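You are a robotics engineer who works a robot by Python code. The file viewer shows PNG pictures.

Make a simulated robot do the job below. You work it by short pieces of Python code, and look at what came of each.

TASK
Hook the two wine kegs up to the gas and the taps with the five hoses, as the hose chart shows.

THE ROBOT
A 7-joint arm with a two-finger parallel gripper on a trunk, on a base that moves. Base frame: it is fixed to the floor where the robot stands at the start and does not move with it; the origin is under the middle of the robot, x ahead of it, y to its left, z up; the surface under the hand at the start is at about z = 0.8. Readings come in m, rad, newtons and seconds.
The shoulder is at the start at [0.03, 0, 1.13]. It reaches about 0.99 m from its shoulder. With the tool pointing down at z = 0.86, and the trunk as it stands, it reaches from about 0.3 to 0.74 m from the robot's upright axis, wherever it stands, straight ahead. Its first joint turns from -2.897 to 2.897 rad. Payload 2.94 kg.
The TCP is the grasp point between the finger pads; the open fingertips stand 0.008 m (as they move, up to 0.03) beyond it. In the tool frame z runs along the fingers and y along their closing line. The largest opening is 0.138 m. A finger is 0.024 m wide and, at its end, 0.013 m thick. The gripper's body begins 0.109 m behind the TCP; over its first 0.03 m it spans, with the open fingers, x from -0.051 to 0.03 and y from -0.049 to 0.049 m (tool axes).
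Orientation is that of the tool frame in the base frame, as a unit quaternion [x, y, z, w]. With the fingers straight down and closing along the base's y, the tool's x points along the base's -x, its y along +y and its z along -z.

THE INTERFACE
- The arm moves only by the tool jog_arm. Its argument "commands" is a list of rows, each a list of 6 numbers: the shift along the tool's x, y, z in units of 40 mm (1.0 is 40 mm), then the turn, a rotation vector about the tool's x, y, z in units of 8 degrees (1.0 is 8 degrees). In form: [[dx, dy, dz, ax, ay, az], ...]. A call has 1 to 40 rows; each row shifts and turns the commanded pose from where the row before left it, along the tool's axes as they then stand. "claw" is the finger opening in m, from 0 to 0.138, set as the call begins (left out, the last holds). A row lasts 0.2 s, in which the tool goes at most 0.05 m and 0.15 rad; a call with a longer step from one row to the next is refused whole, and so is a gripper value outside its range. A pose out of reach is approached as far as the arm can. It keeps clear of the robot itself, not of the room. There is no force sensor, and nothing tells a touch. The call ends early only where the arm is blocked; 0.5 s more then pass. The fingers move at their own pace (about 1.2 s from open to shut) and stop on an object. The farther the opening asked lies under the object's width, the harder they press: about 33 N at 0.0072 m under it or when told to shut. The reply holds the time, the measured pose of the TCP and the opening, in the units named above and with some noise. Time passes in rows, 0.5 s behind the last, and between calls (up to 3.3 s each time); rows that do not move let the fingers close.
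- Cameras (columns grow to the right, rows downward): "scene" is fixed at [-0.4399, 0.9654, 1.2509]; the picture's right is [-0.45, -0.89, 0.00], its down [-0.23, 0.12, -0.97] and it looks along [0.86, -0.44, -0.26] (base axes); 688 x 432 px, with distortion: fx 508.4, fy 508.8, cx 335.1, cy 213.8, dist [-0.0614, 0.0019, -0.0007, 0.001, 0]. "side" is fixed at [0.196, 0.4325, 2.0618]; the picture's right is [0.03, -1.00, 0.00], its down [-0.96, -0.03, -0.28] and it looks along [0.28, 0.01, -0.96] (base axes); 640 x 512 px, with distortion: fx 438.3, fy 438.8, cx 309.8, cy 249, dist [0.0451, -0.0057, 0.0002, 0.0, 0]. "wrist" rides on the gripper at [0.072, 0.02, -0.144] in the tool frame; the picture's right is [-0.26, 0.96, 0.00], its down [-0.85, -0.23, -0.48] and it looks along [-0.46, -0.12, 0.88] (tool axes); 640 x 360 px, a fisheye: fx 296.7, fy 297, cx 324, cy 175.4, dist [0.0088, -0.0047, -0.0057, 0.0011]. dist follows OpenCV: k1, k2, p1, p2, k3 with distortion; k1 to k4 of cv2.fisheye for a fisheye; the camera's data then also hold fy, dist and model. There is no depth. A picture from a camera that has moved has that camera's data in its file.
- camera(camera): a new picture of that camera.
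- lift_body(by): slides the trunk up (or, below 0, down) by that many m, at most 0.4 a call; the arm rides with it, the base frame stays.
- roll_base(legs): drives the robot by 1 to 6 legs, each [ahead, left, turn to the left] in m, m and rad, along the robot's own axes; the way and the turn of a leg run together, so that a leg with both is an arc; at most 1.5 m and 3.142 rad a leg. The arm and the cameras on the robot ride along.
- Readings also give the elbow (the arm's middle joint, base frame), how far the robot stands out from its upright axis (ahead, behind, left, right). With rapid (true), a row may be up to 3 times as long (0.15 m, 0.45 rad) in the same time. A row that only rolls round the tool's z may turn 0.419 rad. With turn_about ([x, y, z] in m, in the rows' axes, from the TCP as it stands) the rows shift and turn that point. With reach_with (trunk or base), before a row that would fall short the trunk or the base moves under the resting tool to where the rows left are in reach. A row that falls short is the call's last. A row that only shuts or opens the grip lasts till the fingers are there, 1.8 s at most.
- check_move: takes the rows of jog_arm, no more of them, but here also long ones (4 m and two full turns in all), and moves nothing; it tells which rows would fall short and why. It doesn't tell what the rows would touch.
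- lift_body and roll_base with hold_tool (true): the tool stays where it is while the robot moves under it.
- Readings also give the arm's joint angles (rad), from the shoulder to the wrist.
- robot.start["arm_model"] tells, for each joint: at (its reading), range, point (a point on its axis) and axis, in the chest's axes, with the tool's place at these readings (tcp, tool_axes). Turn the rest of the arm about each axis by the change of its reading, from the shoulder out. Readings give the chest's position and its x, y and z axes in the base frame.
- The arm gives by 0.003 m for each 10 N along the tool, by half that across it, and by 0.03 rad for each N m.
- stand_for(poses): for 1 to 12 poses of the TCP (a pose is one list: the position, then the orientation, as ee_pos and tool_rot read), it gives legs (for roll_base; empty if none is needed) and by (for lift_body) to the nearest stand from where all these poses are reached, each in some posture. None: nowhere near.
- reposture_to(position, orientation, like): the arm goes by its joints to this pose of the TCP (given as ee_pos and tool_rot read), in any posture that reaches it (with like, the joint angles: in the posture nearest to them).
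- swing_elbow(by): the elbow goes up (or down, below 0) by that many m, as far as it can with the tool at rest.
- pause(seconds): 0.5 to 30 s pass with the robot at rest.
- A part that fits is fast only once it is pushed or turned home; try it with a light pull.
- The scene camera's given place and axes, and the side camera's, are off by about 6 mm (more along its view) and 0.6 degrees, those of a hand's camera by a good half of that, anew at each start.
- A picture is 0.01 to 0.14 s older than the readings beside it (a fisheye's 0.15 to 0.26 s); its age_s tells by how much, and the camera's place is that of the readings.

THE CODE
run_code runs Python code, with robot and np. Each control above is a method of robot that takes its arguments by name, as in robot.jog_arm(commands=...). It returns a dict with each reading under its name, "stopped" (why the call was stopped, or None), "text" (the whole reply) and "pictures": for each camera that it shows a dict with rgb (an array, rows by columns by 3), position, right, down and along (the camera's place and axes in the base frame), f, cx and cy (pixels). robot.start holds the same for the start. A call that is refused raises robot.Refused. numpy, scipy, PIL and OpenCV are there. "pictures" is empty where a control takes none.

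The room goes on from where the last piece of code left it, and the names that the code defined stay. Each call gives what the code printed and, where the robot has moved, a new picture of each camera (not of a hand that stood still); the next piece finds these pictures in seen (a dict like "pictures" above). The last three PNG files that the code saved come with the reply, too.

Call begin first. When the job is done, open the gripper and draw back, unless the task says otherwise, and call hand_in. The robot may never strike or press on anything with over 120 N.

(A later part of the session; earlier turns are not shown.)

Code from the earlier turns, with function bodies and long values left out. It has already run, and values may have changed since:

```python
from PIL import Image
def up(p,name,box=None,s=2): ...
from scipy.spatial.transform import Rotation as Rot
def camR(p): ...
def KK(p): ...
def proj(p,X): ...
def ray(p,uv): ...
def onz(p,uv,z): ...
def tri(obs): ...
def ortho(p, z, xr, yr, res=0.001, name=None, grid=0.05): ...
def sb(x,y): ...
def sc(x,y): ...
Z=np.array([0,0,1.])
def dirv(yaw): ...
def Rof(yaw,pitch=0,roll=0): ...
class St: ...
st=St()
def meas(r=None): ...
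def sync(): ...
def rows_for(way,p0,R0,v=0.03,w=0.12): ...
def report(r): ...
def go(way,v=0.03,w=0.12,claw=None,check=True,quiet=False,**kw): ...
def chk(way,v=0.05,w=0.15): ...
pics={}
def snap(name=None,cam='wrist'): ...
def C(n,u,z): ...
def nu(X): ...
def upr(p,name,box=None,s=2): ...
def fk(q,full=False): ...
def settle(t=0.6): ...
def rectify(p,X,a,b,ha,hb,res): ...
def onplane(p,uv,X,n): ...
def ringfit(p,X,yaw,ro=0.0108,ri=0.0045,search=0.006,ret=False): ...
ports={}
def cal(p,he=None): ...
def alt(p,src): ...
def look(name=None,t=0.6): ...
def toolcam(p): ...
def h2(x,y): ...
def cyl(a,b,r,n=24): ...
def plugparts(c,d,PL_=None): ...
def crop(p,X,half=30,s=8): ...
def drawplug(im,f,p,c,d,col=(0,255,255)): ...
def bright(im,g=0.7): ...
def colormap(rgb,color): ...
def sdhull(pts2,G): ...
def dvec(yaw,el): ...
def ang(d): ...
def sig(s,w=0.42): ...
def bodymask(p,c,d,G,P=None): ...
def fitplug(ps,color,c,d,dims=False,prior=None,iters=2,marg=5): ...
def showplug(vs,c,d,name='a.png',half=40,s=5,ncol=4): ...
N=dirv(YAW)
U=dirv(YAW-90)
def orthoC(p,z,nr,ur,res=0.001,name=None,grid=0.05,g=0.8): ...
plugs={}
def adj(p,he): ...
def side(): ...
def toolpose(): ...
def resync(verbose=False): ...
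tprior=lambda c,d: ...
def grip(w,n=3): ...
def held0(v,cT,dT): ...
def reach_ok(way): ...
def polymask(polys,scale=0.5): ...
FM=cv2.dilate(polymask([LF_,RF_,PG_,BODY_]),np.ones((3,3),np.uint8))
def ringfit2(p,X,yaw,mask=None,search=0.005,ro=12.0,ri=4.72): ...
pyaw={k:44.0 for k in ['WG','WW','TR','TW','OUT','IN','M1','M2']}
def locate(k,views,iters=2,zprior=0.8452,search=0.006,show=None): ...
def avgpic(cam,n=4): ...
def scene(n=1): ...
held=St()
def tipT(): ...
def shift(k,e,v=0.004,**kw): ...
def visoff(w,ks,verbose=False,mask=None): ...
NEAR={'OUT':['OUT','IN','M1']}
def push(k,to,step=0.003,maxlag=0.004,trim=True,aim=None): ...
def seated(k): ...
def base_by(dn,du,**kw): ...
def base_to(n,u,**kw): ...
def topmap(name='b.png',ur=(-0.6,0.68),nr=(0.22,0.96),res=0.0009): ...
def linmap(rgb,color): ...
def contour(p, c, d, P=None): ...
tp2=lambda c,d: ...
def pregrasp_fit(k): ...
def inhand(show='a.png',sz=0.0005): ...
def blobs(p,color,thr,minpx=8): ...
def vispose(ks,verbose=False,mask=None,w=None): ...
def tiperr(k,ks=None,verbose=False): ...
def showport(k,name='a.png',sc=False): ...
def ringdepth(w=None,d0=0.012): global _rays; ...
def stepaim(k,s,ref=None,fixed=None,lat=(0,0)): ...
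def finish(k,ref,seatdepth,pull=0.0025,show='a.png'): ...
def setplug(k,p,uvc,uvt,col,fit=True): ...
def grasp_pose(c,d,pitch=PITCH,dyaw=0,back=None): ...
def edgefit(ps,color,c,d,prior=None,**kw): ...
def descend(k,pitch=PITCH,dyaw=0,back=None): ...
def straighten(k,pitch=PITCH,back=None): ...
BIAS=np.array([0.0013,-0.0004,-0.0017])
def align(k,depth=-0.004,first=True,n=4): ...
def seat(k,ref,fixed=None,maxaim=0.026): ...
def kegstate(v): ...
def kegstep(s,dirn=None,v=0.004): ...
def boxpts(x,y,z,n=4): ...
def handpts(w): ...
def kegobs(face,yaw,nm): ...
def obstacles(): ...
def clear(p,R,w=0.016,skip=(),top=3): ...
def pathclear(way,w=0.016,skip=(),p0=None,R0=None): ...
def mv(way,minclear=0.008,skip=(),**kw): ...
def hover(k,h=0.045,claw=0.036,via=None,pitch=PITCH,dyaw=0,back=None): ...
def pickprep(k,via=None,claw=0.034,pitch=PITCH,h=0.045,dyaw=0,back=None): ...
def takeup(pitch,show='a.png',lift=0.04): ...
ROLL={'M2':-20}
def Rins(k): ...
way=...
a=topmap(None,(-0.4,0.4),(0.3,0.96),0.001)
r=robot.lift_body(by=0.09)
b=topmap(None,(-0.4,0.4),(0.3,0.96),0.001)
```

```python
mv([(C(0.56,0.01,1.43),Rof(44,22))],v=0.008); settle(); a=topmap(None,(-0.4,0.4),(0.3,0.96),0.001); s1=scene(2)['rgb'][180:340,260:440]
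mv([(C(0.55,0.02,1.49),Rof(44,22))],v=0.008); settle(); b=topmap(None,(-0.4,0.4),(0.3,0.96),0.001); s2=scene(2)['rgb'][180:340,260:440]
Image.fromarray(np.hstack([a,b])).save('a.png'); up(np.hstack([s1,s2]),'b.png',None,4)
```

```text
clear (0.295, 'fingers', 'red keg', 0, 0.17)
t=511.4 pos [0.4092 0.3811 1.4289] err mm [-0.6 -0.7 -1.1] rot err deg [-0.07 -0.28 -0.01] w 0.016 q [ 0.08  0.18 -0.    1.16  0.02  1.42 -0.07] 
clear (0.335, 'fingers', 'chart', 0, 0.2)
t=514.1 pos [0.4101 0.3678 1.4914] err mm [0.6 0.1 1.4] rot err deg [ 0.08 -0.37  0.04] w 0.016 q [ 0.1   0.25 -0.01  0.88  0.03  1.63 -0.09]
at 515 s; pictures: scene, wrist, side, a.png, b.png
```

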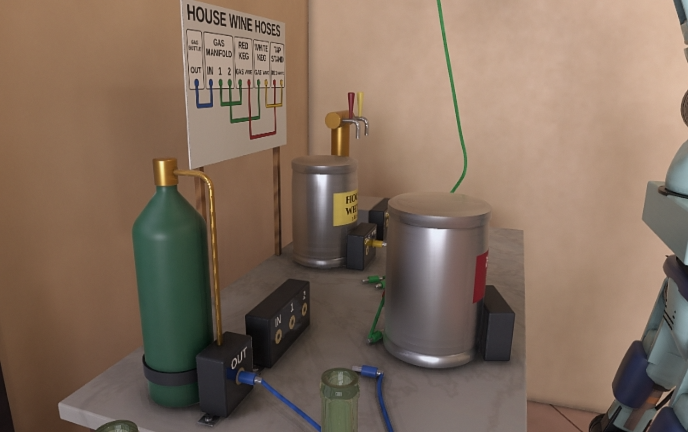

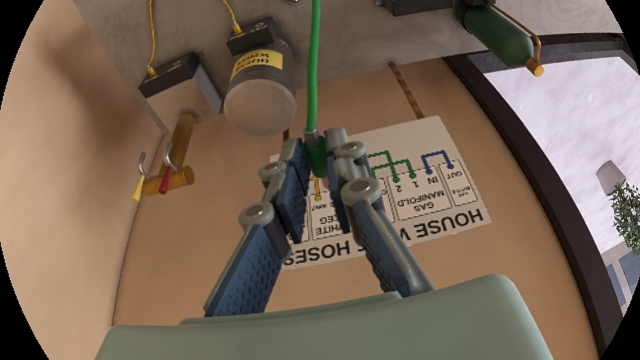

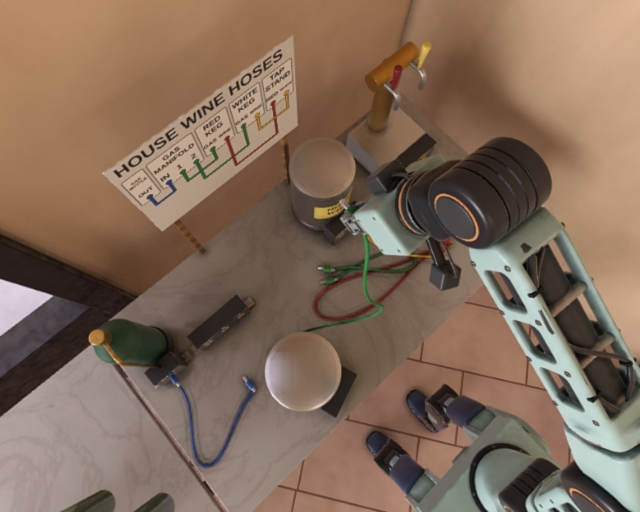

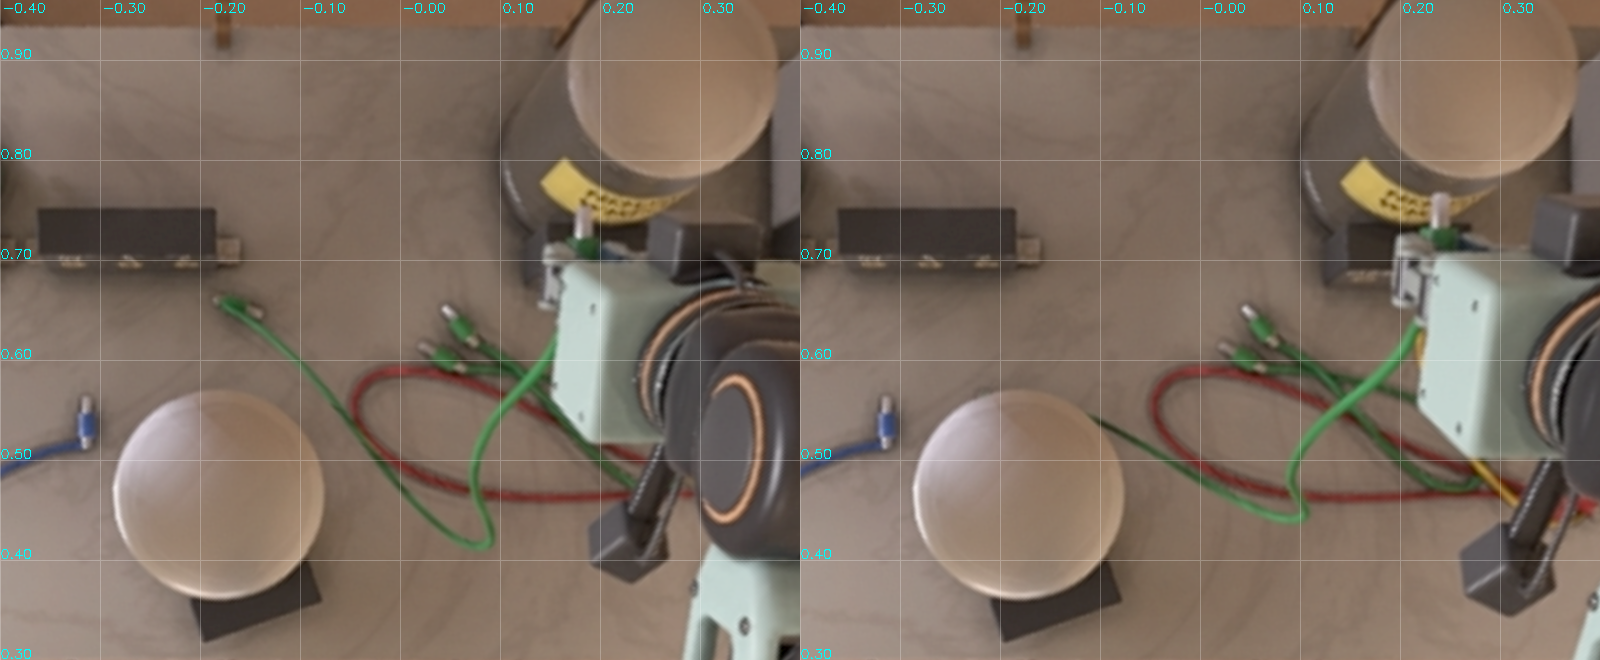

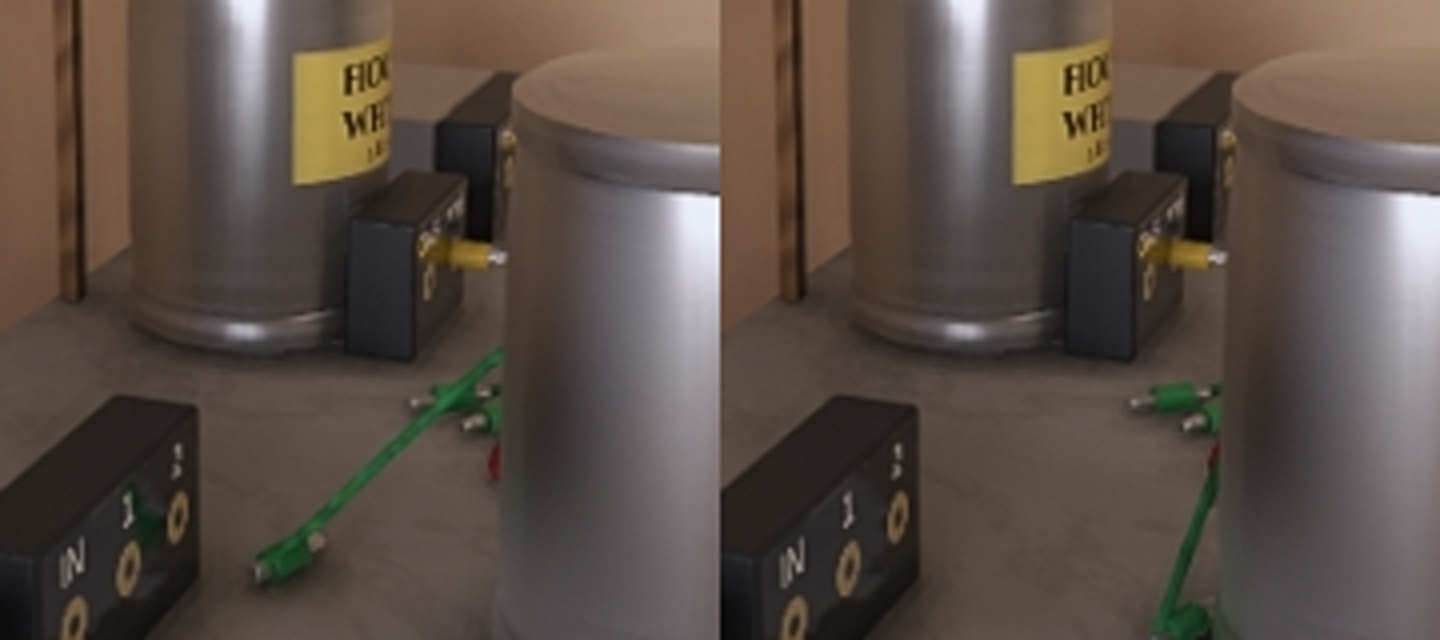

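```python
mv([(C(0.55,0.08,1.38),Rof(44,22)),(C(0.54,0.14,1.27),Rof(40,20))],v=0.012); a=topmap(None,(-0.4,0.4),(0.25,0.96),0.001)
r=robot.lift_body(by=-0.09); st.last=r; settle(0.5); resync()
mv([(C(0.55,0.16,1.05),Rof(40,15))],v=0.012); b=topmap(None,(-0.4,0.4),(0.25,0.96),0.001)
Image.fromarray(np.hstack([a,b])).save('a.png')
```

```text
clear (0.245, 'fingers', 'white keg', 1, 1.0)
t=519.9 pos [0.4846 0.2753 1.2694] err mm [-1.1  0.9 -0.6] rot err deg [ 0.27 -0.49 -0.09] w 0.016 q [ 0.27  0.18 -0.1   1.62  0.14  1.   -0.34] 
clear (0.141, 'fingers', 'white keg', 0, 1.0)
t=525.2 pos [0.5054 0.2662 1.0496] err mm [-1.4 -0.8 -0.4] rot err deg [0.38 0.08 0.06] w 0.016 q [ 0.31  0.37 -0.1   1.71  0.16  0.82 -0.41]
at 525 s; pictures: scene, wrist, side, a.png
```

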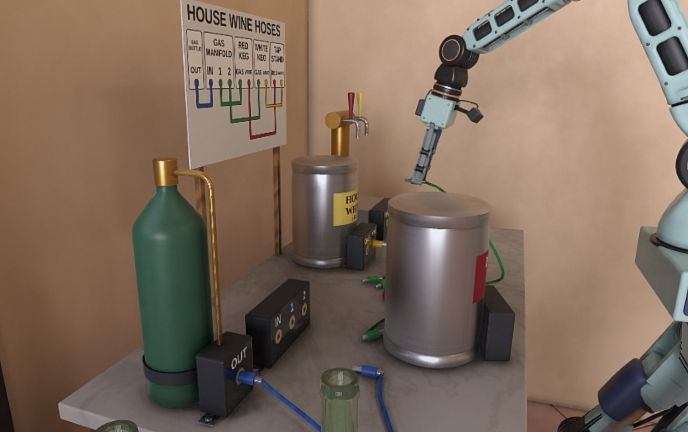

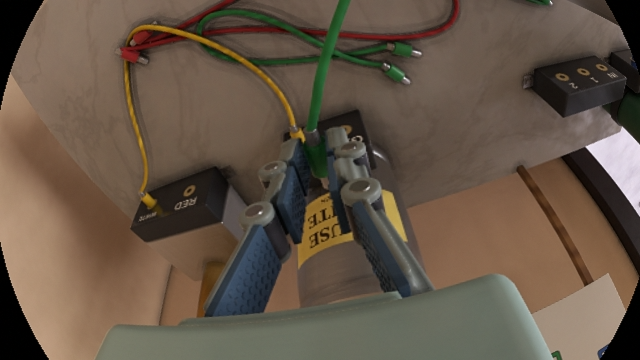

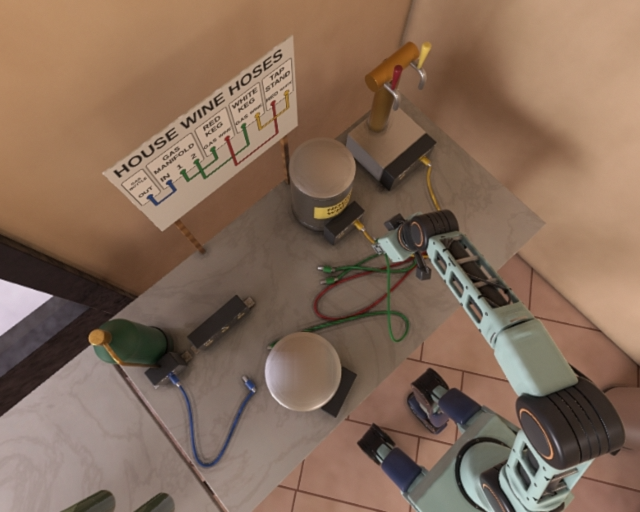

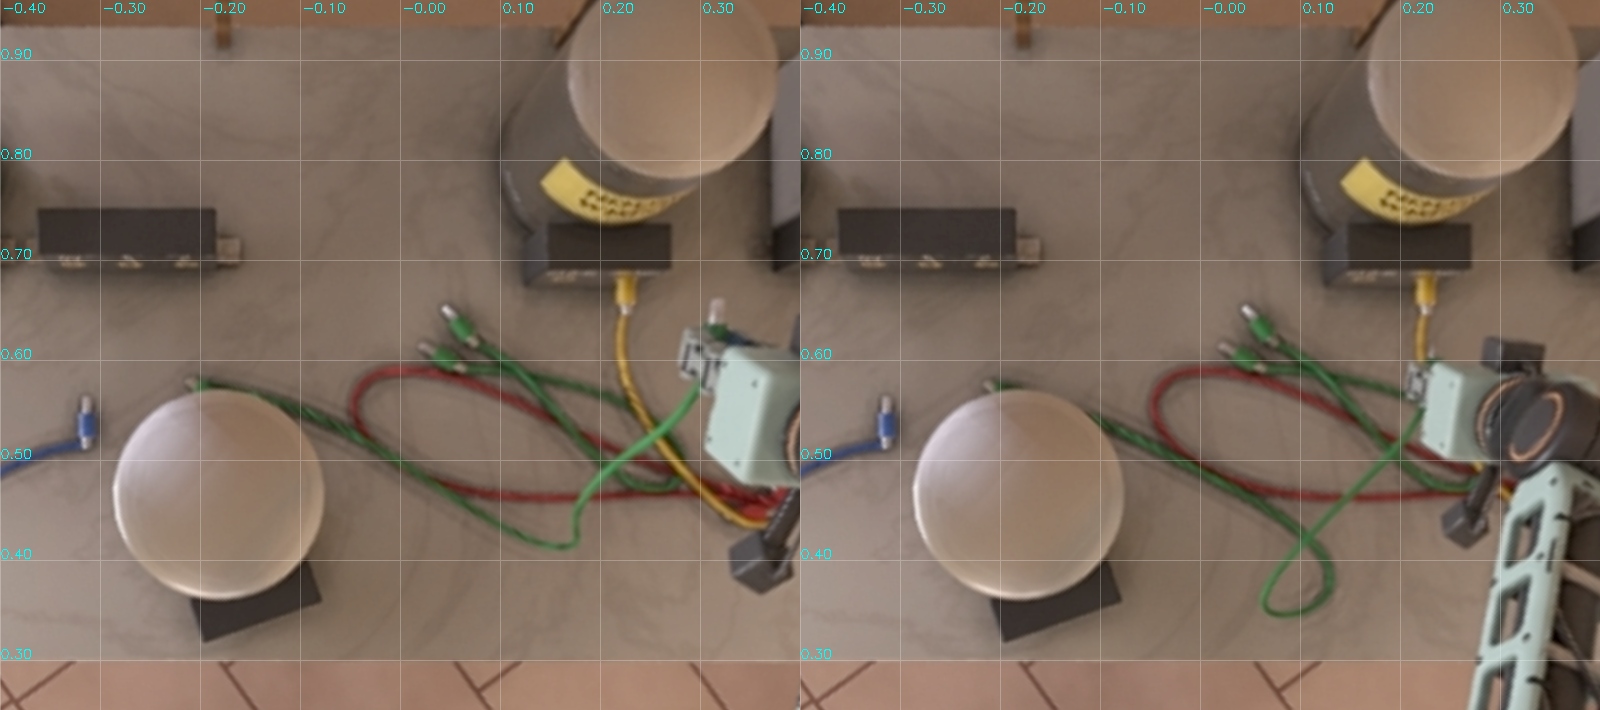

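```python
NEAR['WG']=['WG','TR','M2','M1']
mv([(C(0.60,0.12,0.93),Rins('WG')),(C(0.62,0.085,0.885),Rins('WG'))],v=0.012); v=look('wg1')
print([(k,np.round(r['off'],1).tolist(),round(r['q'],2),round(r['vis'],2)) for k in ['WG','TR','M2','M1'] for r in [ringfit2(v,ports[k],44,FM,0.005)] if r])
h0=(held.c.copy(),held.d.copy()); held.c,held.d=held.cfit.copy(),held.dfit.copy(); inhand('b.png'); held.c,held.d=h0
_mv=mv
def align(k,depth=-0.004,first=True,n=4):
    if first:
        resync(); R=Rins(k); p=ports[k]+dirv(pyaw[k])*(depth-0.010)+Z*BIAS[2]-R@tipT(); mv((p,R),v=0.01,quiet=True)
    else: shift(k,[-0.008,0,0])
    cum=np.zeros(3); offs=[]; deps=np.linspace(depth-0.0075,depth,n)
    for i in range(n+1):
        settle(0.6); e,a=tiperr(k,verbose=(i==0)); offs.append(e-cum); est=np.mean(offs,0)+cum
        print(' tip',np.round(e*1e3,1),'est',np.round(est*1e3,1),'ang',np.round(a,1))
        de=np.array([deps[min(i,n-1)],BIAS[1],BIAS[2]])-est
        if i==n: de[0]=0
        shift(k,de); cum+=de; st.aim=est[0]+de[0]
align('WG'); showport('WG');
```

```text
clear (0.038, 'fingers', 'white keg block', 1, 1.0)
t=529.3 pos [0.504  0.368  0.8854] err mm [-1.  -1.5  0.4] rot err deg [ 0.1   0.32 -0.17] w 0.016 q [ 0.17  0.75 -0.06  1.59  0.15  0.61 -0.31] 
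[('WG', [-1.6, -0.0], np.float64(0.03), np.float64(0.12)), ('TR', [-2.0, 1.5], np.float64(0.1), np.float64(1.0)), ('M2', [-0.5, -0.8], np.float64(0.07), np.float64(1.0)), ('M1', [-6.1, -0.8], np.float64(0.09), np.float64(0.8))]
{'base': (0.12, 9), 'far': (-0.05, 5), 'rear': (-0.99, 1), 'side': (0.01, 9)}
in hand [-0.0047  0.0003  0.026 ] [-0.9628 -0.0019  0.2702] pitch 15.7 tip [-0.0302  0.0002  0.0332] rms 0.35
  rings [('WG', 0.36, [-0.2, -0.7], [-0.1, -0.3]), ('TR', 1.0, [-0.4, 0.1], [-0.0, 0.1])]
 tip [-13.1  -1.   -0.9] est [-13.1  -1.   -0.9] ang [-0.2 -0.1]
 tip [-11.7   0.7   0.1] est [-11.6   0.3   0. ] ang [-0.1 -0.1]
 tip [-9.8 -0.1  0.2] est [-9.3 -0.   0.1] ang [-0.2 -0.1]
 tip [-6.6 -0.2  0.9] est [-6.5 -0.1  0.2] ang [-0.2 -0.1]
 tip [-3.5 -0.2 -0.2] est [-3.9 -0.  -0. ] ang [-0.2 -0.1]
at 538 s; pictures: scene, wrist, side, b.png, a.png
```

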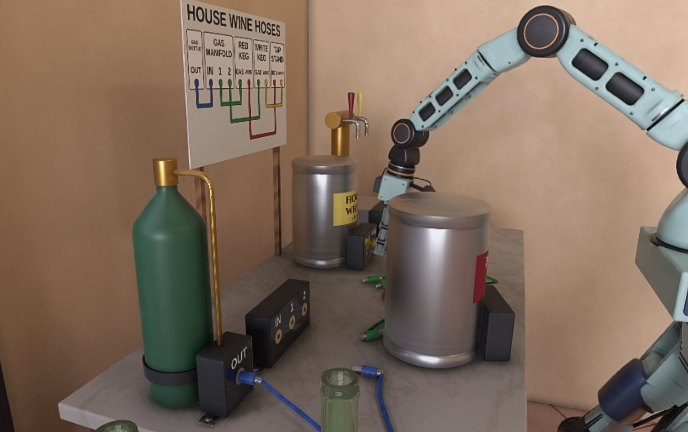

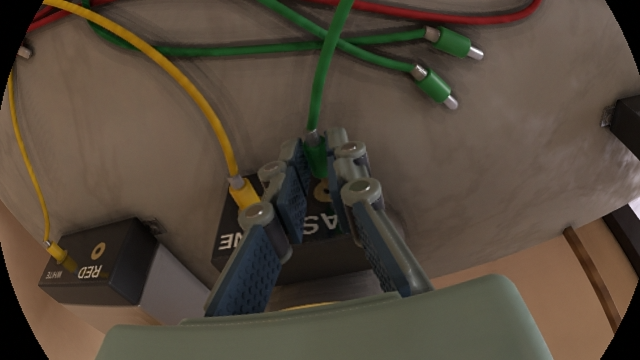

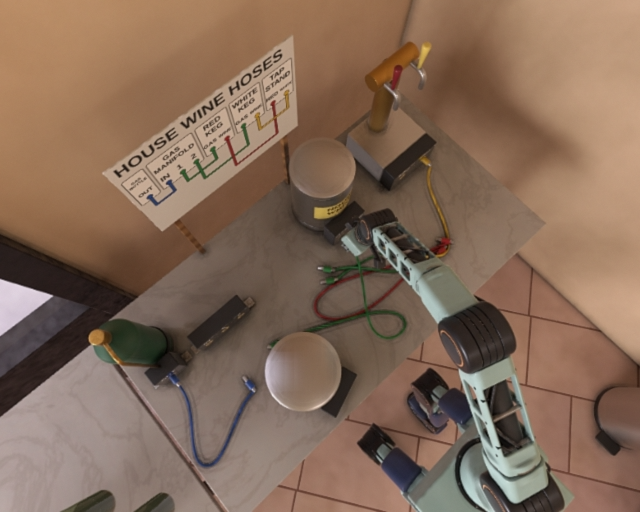

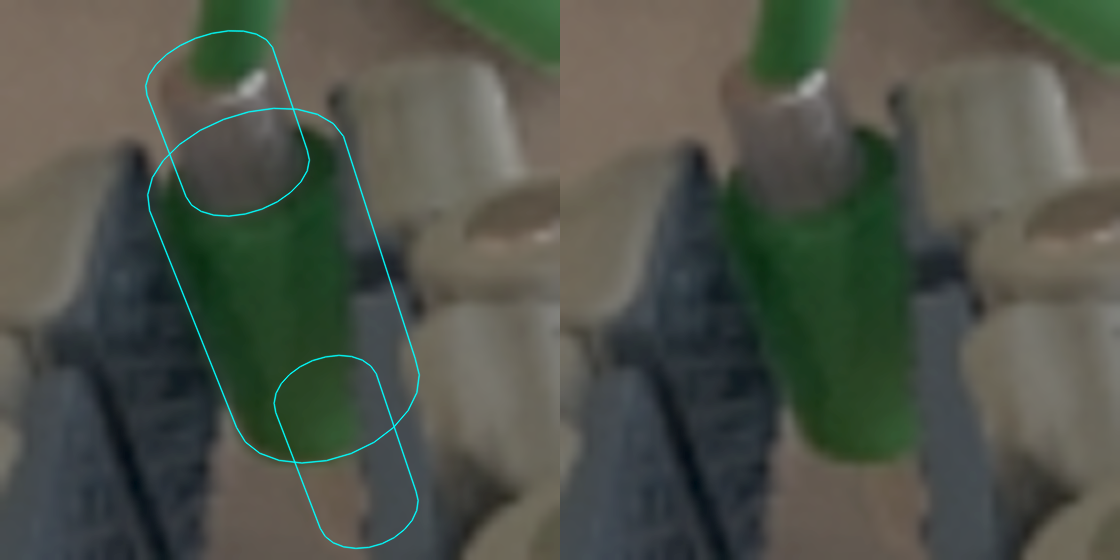

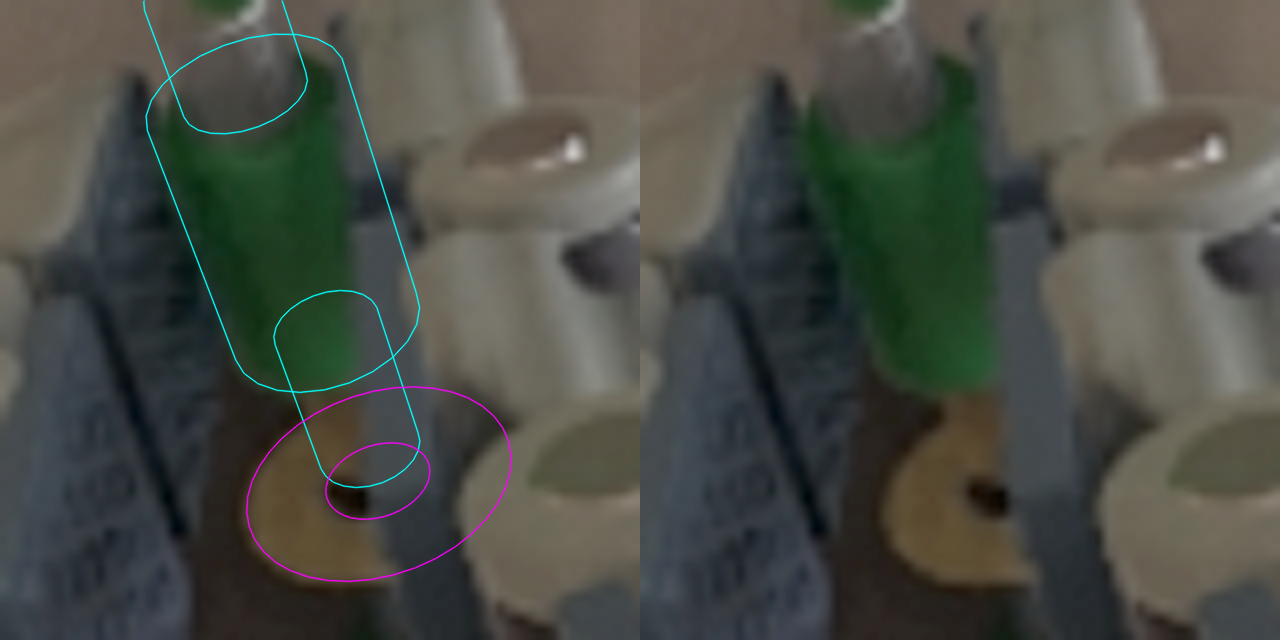

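```python
ok=seat('WG',['TR']); showport('WG');
```

```text
aim -0.6 ring -2.3 (0.98) tip [-2.1  0.9  0.8] ray -1.3 ang [-0.2 -0.1] w 0.016 
 aim 2.7 ring 1.8 (0.98) tip [2.  0.4 1. ] ray 3.0 ang [-0.2 -0.1] w 0.016 
 aim 6.0 ring 3.7 (0.98) tip [3.6 0.8 0.8] ray 4.4 ang [-0.1 -0.4] w 0.016 
 aim 9.0 ring 6.4 (0.97) tip [6.3 0.1 1. ] ray 7.2 ang [-0.1 -0.3] w 0.016 
 aim 12.0 ring 8.2 (0.98) tip [8.4 0.6 0.7] ray 9.0 ang [-0.  -0.2] w 0.016 
 aim 15.0 ring 9.2 (0.96) tip [ 9.2 -0.6  1.2] ray 10.4 ang [-0.1 -0.3] w 0.016 
 aim 18.0 ring 9.8 (0.97) tip [10.6  0.7  0.6] ray 11.2 ang [ 0.  -0.7] w 0.016 
 aim 21.0 ring 13.6 (0.96) tip [14.2  0.8  0.5] ray 14.7 ang [ 0.1 -0.6] w 0.016 
 aim 22.6 ring 14.4 (0.95) tip [14.5  0.3  0.1] ray 14.6 ang [ 0.1 -0.7] w 0.016 
at stop
at 548 s; pictures: scene, wrist, side, a.png
```

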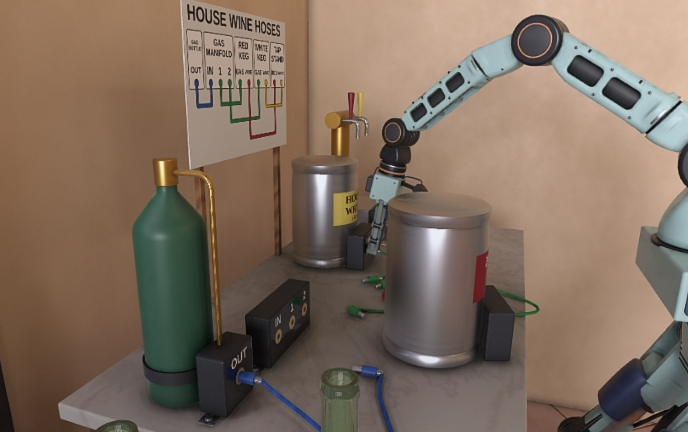

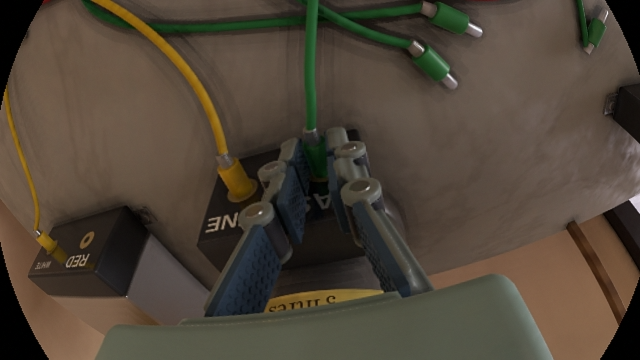

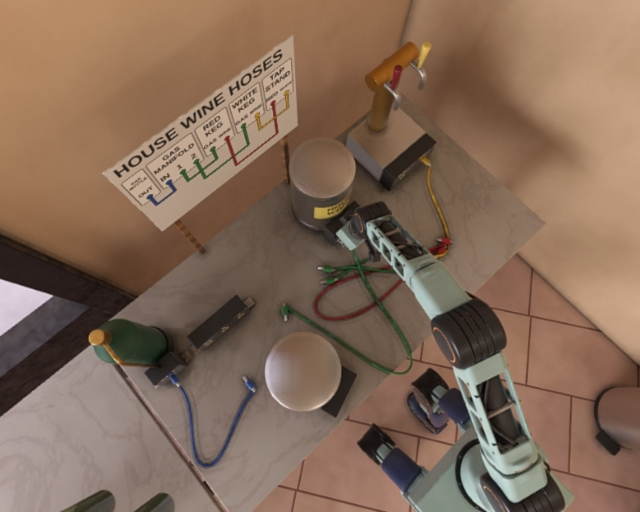

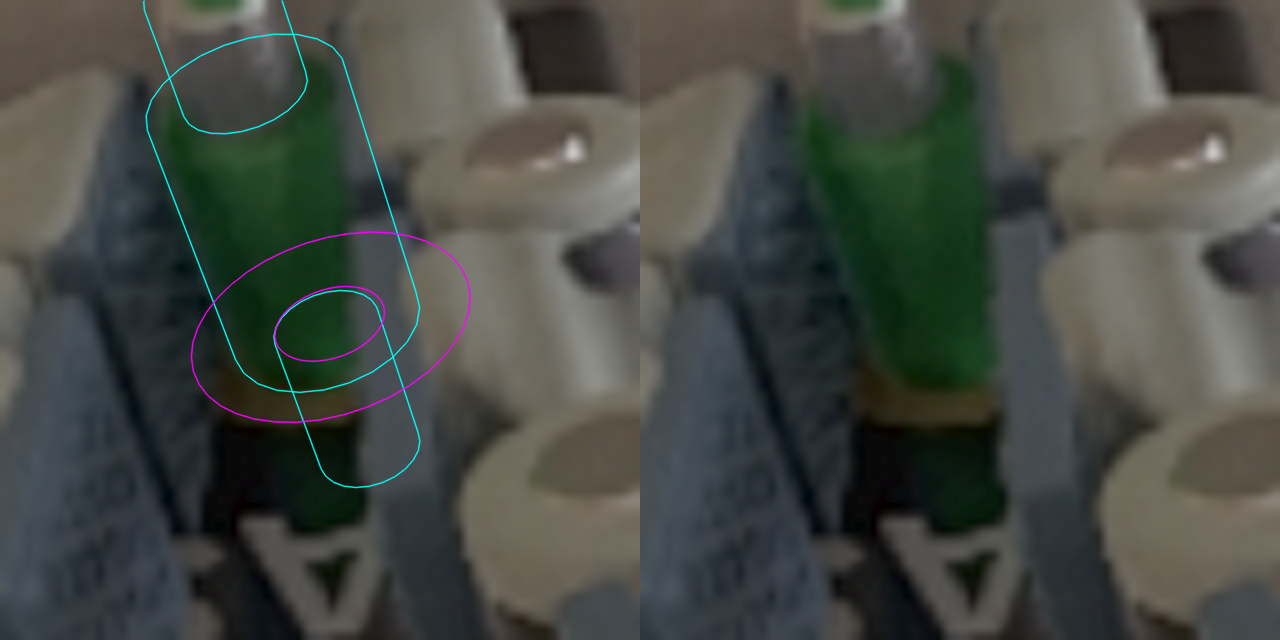

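```python
stepaim('WG',0.0014,['TR'])
finish('WG',['TR'],0.0145)
mv([(C(0.60,0.10,1.0),Rof(44,8)),(C(0.60,-0.04,1.0),Rof(60,0))],claw=0.1); v=look('n1')
orthoC(v,0.808,(0.48,0.76),(-0.25,0.15),0.0003,'b.png',0.05)
topmap('c.png',(-0.6,0.68),(0.2,0.8),0.0009);
```

```text
aim 24.0 ring 14.4 (0.96) tip [14.2  0.1 -0.1] ray 14.1 ang [ 0.2 -1. ] w 0.016 
 aim 12.0 ring 13.7 (0.96) tip [14.6  0.   0.1] ray 14.7 ang [0.1 0.5] w 0.016 
 aim 16.5 ring 14.0 (0.95) tip [14.7  0.1  0.5] ray 15.2 ang [0.1 0.1] w 0.016 
 aim 14.5 ring 13.9 (0.94) tip [15.   1.  -0.3] ray 14.6 ang [0.2 0.3] w 0.016 
width 0.0335 None
clear (0.034, 'fingers', 'white keg block', 0, 0.12)
t=559.2 pos [0.4016 0.4458 1.0026] err mm [-2.2  0.2  2.6] rot err deg [-0.24 -0.27 -0.16] w 0.1 q [-0.03  0.64 -0.01  1.39  0.    1.12 -0.24]
at 560 s; pictures: scene, wrist, side, a.png, b.png, c.png
```

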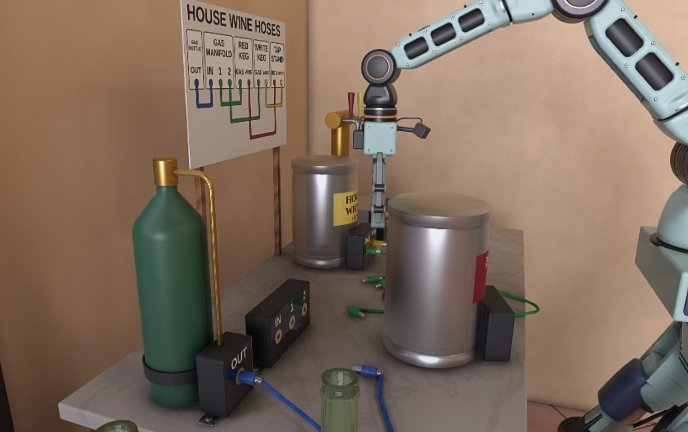

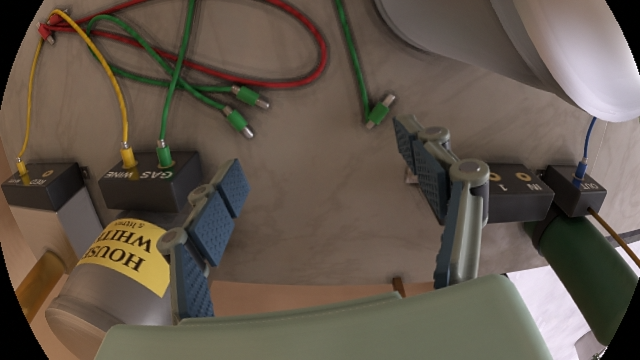

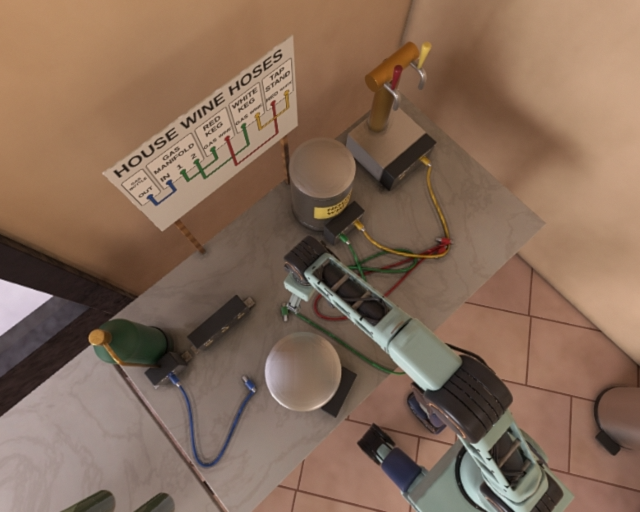

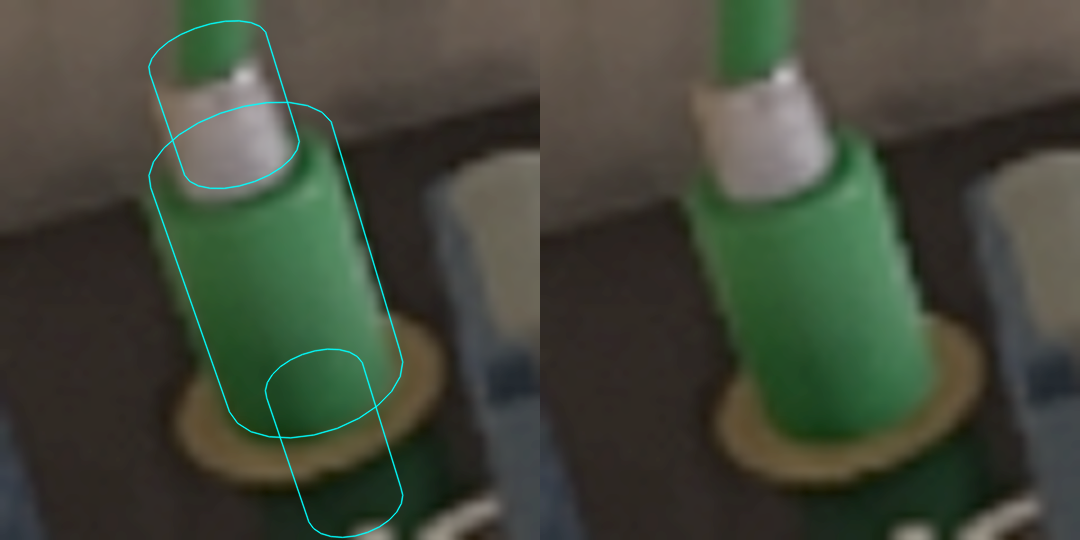

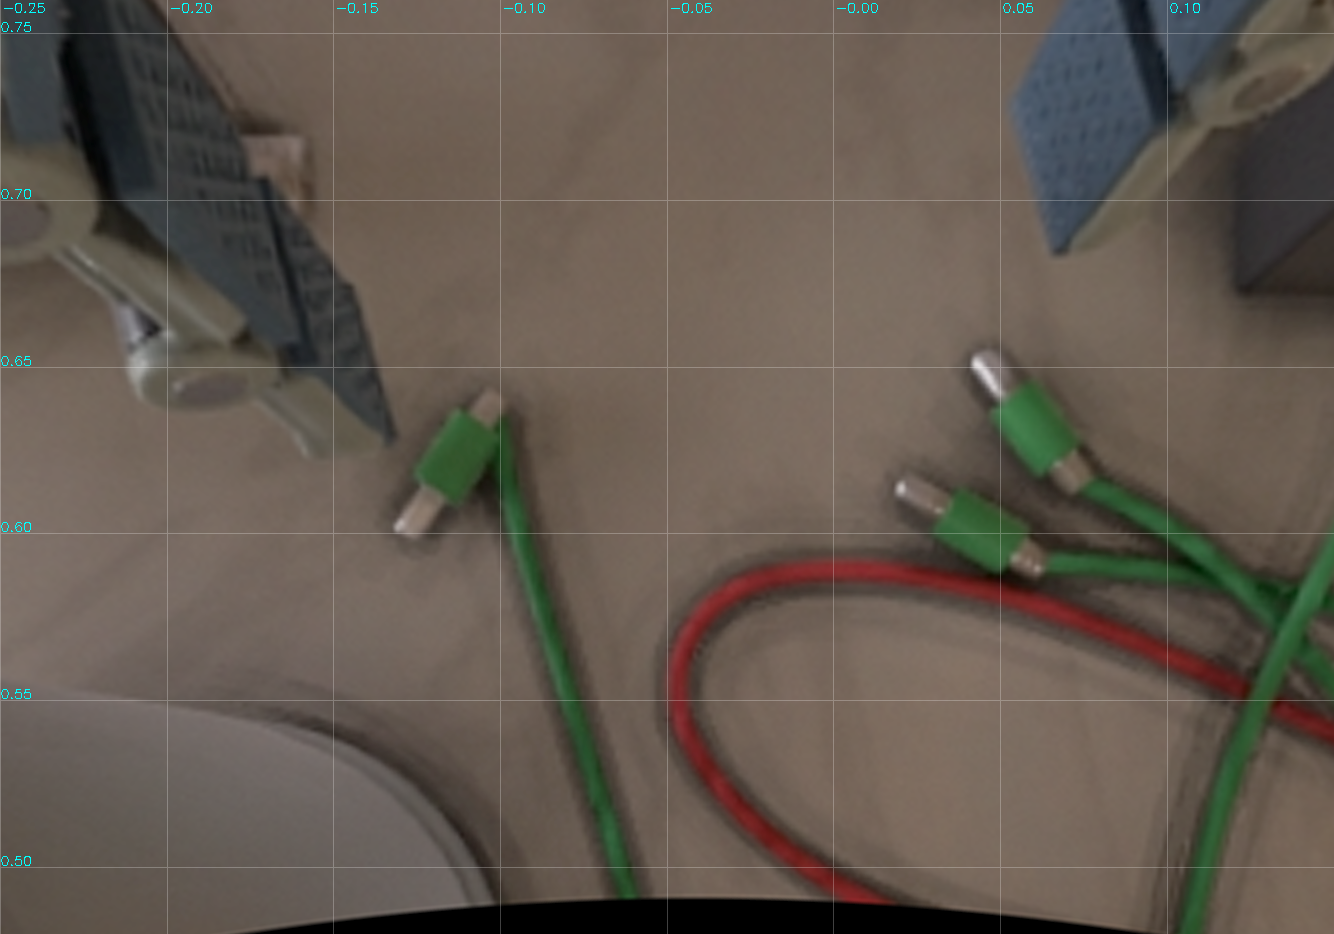

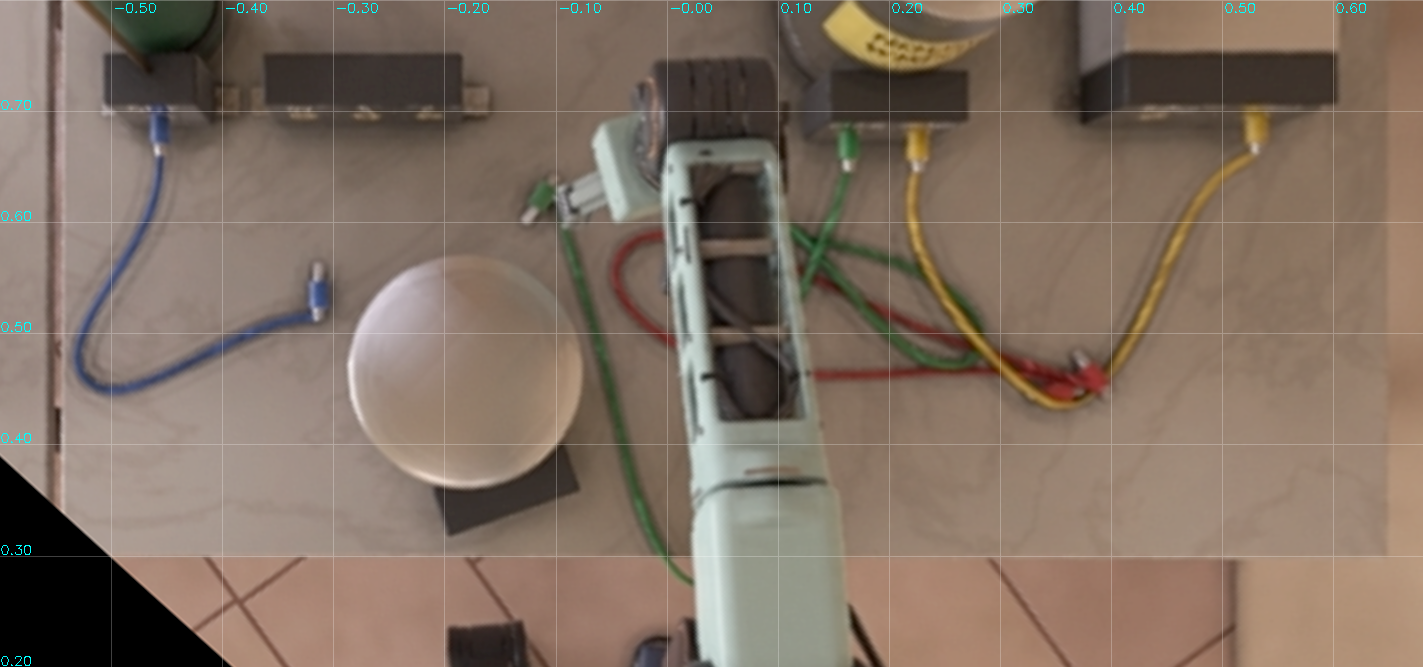

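```python
def setplugC(k,p,cen,tip,col):
    c=C(*cen,0.8083); d=dirv(ang(C(*tip,0)-C(*cen,0))[0]); c,d,P,e=edgefit([p],col,c,d,prior=tp2,rng=(3,2,1.5,1.2)); plugs[k]=(c,d,col); print(k,nu(c),np.round(ang(d),1),round(e,2))
setplugC('LF',pics['n1'],(0.623,-0.113),(0.60,-0.129),'green')
def swing(k,deg,shiftv=np.zeros(3),pitch=5,via=None,claw=0.022,ahead=0.0265):
    c,d,col=plugs[k]; p,R=grasp_pose(c,d,pitch,0,-ahead)
    mv((via or [])+[(p+Z*0.04,R)],claw=claw); resync(); v=look('h_'+k)
    c,d,P,e=edgefit([v],col,c,d,prior=tp2,rng=(4,3,2,1.2)); showplug([v],c,d,'a.png',60,5); plugs[k]=(c,d,col); print(nu(c),ang(d),e)
    p,R=grasp_pose(c,d,pitch,0,-ahead); mv([(p+Z*0.015,R),(p,R)],v=0.008)
    if meas()[0][2]-p[2]>0.0035: print('landed on something'); return
    grip(0.0); d=dirv(ang(d)[0]); J=c-d*0.022; J[2]=p[2]
    way=[]
    for t in np.linspace(0,1,int(abs(deg)/15)+2)[1:]:
        Q=Rot.from_rotvec(Z*np.radians(deg*t)).as_matrix(); way.append((J+Q@(p-J)+shiftv*t+Z*0.002,Q@R))
    way.append((way[-1][0]-Z*0.0015,way[-1][1]))
    mv(way,v=0.008,w=0.12); grip(0.028); go((st.p+Z*0.045,None),v=0.015,quiet=True)
    cn=J+Q@(c-J)+shiftv; cn[2]=0.8083; v=look('s_'+k); cn,dn,P,e=edgefit([v],col,cn,Q@d,prior=tp2,rng=(6,4,3,2,1.2)); plugs[k]=(cn,dn,col); print(nu(cn),ang(dn),e)
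    showplug([v],cn,dn,'b.png',60,5)
swing('LF',-90,shiftv=U*0.01,via=[(C(0.62,-0.08,1.0),Rof(125,3)),(C(0.61,-0.11,0.99),Rof(191,5))])
```

```text
LF [ 0.6217 -0.1136  0.8082] [-165.9   11.8] 0.27
clear (0.021, 'block', 'red keg', 2, 1.0)
t=565.2 pos [0.344  0.5062 0.8718] err mm [-0.5 -1.4  1.3] rot err deg [-0.09  0.07 -0.22] w 0.0219 q [ 0.14  0.95  0.48  1.33 -0.39  1.02 -2.22] 
[ 0.6229 -0.1147  0.8083] (np.float64(-168.55325424867806), np.float64(-4.592634799900861)) 0.33496209169875746
clear (0.02, 'block', 'red keg', 0, 1.0)
t=567.8 pos [0.3462 0.5095 0.8298] err mm [ 1.9 -0.8 -0.7] rot err deg [-0.07  0.06  0.27] w 0.0219 q [ 0.12  1.02  0.45  1.31 -0.4   0.96 -2.18] 
width 0.0077 None
clear (0.02, 'block', 'red keg', 0, 0.33)
t=573.1 pos [0.3859 0.5578 0.831 ] err mm [-1.7 -0.2 -0. ] rot err deg [-0.52  0.01  0.25] w 0.0082 q [-0.07  1.06  0.12  1.14 -0.05  0.9  -0.84] 
width 0.028 None
[ 0.6548 -0.1132  0.808 ] (np.float64(102.75613832753868), np.float64(-1.2087553565334446)) 0.3468790818158778
at 576 s; pictures: scene, wrist, side, a.png, b.png
```

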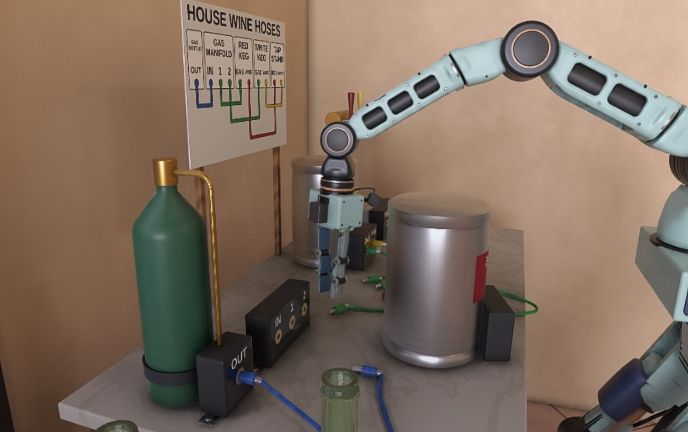

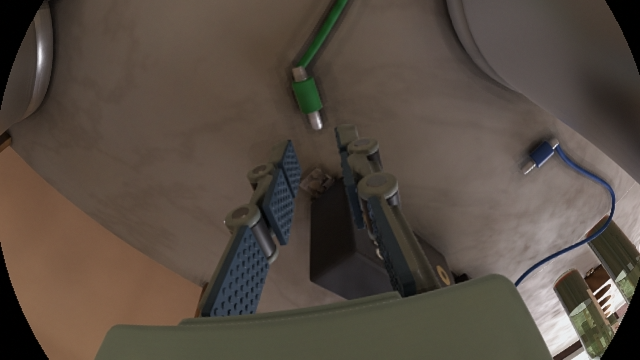

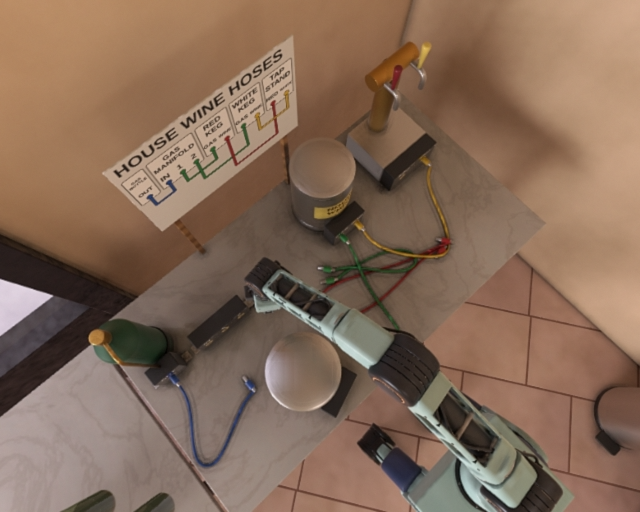

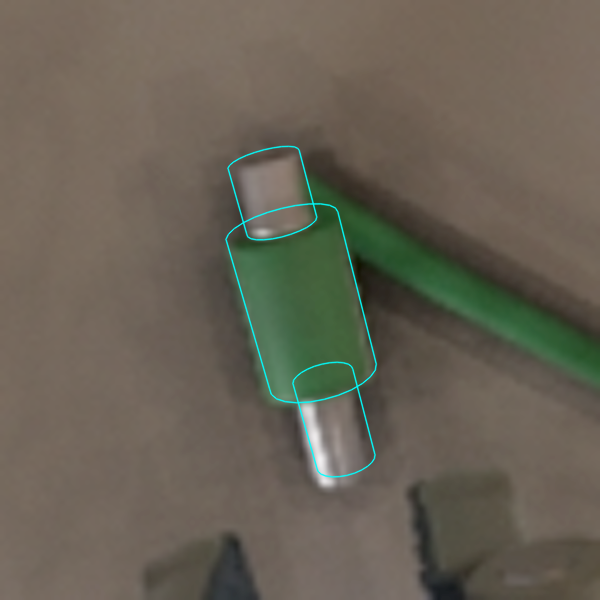

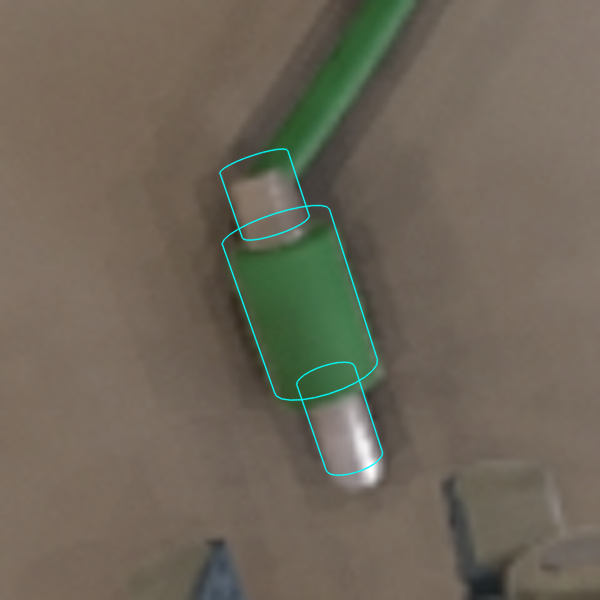

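```python
pickprep('LF',claw=0.032,pitch=11)
assert abs(meas()[0][2]-st.p[2])<0.0035 and abs(held.c[1])<0.005 and -0.008<held.c[0]<-0.002
takeup(11,'b.png')
R=Rins('M2'); pre=ports['M2']-N*0.022-R@tipT()
way=[(C(0.64,-0.13,0.93),Rof(100,5)),(C(0.635,-0.17,0.98),Rof(80,0)),(C(0.635,-0.22,0.97),Rof(50,0,-15)),(pre+Z*0.05,Rof(44,6,-20)),(pre,R)]
print(pathclear(way),reach_ok(way))
```

```text
clear (0.051, 'fingers', 'manifold', 0, 0.33)
t=577.8 pos [0.3954 0.5258 0.8734] err mm [ 1.2 -2.2 -3. ] rot err deg [-0.14 -0.02  0.05] w 0.0321 q [ 0.06  0.9   0.18  1.34  0.02  0.8  -0.98] 
LF moved [-0.3 -0.6 -0. ] [102.6  -2.8] was [102.8  -1.2] 0.274
clear [(0.054, 'wrist', 'red keg'), (0.063, 'fingers', 'red keg'), (0.064, 'body', 'red keg')]
t=581.4 pos [0.3939 0.5271 0.8327] err mm [ 0.3 -1.1  1.3] rot err deg [-0.14 -0.02  0.19] w 0.0321 q [ 0.05  0.97  0.18  1.34  0.02  0.73 -0.99] 
pre-grasp in tool [-0.0032  0.0006  0.0247] [-0.975   0.0119  0.2219] pitch 12.8 rms 0.3
width 0.016 None
{'base': (0.17, 9), 'far': (-0.06, 5), 'rear': (-0.8, 2), 'side': (0.1, 9)}
in hand [-0.0031  0.0003  0.0247] [-0.978  -0.0033  0.2083] pitch 12.0 tip [-0.0291  0.0002  0.0303] rms 0.36
use [-0.0028  0.0003  0.0243] 11.256412636967605 tip [-0.0288  0.0003  0.0295]
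(0.01, 'camera', 'red keg', 4, 1.0) True
at 585 s; pictures: scene, wrist, side, a.png, b.png
```

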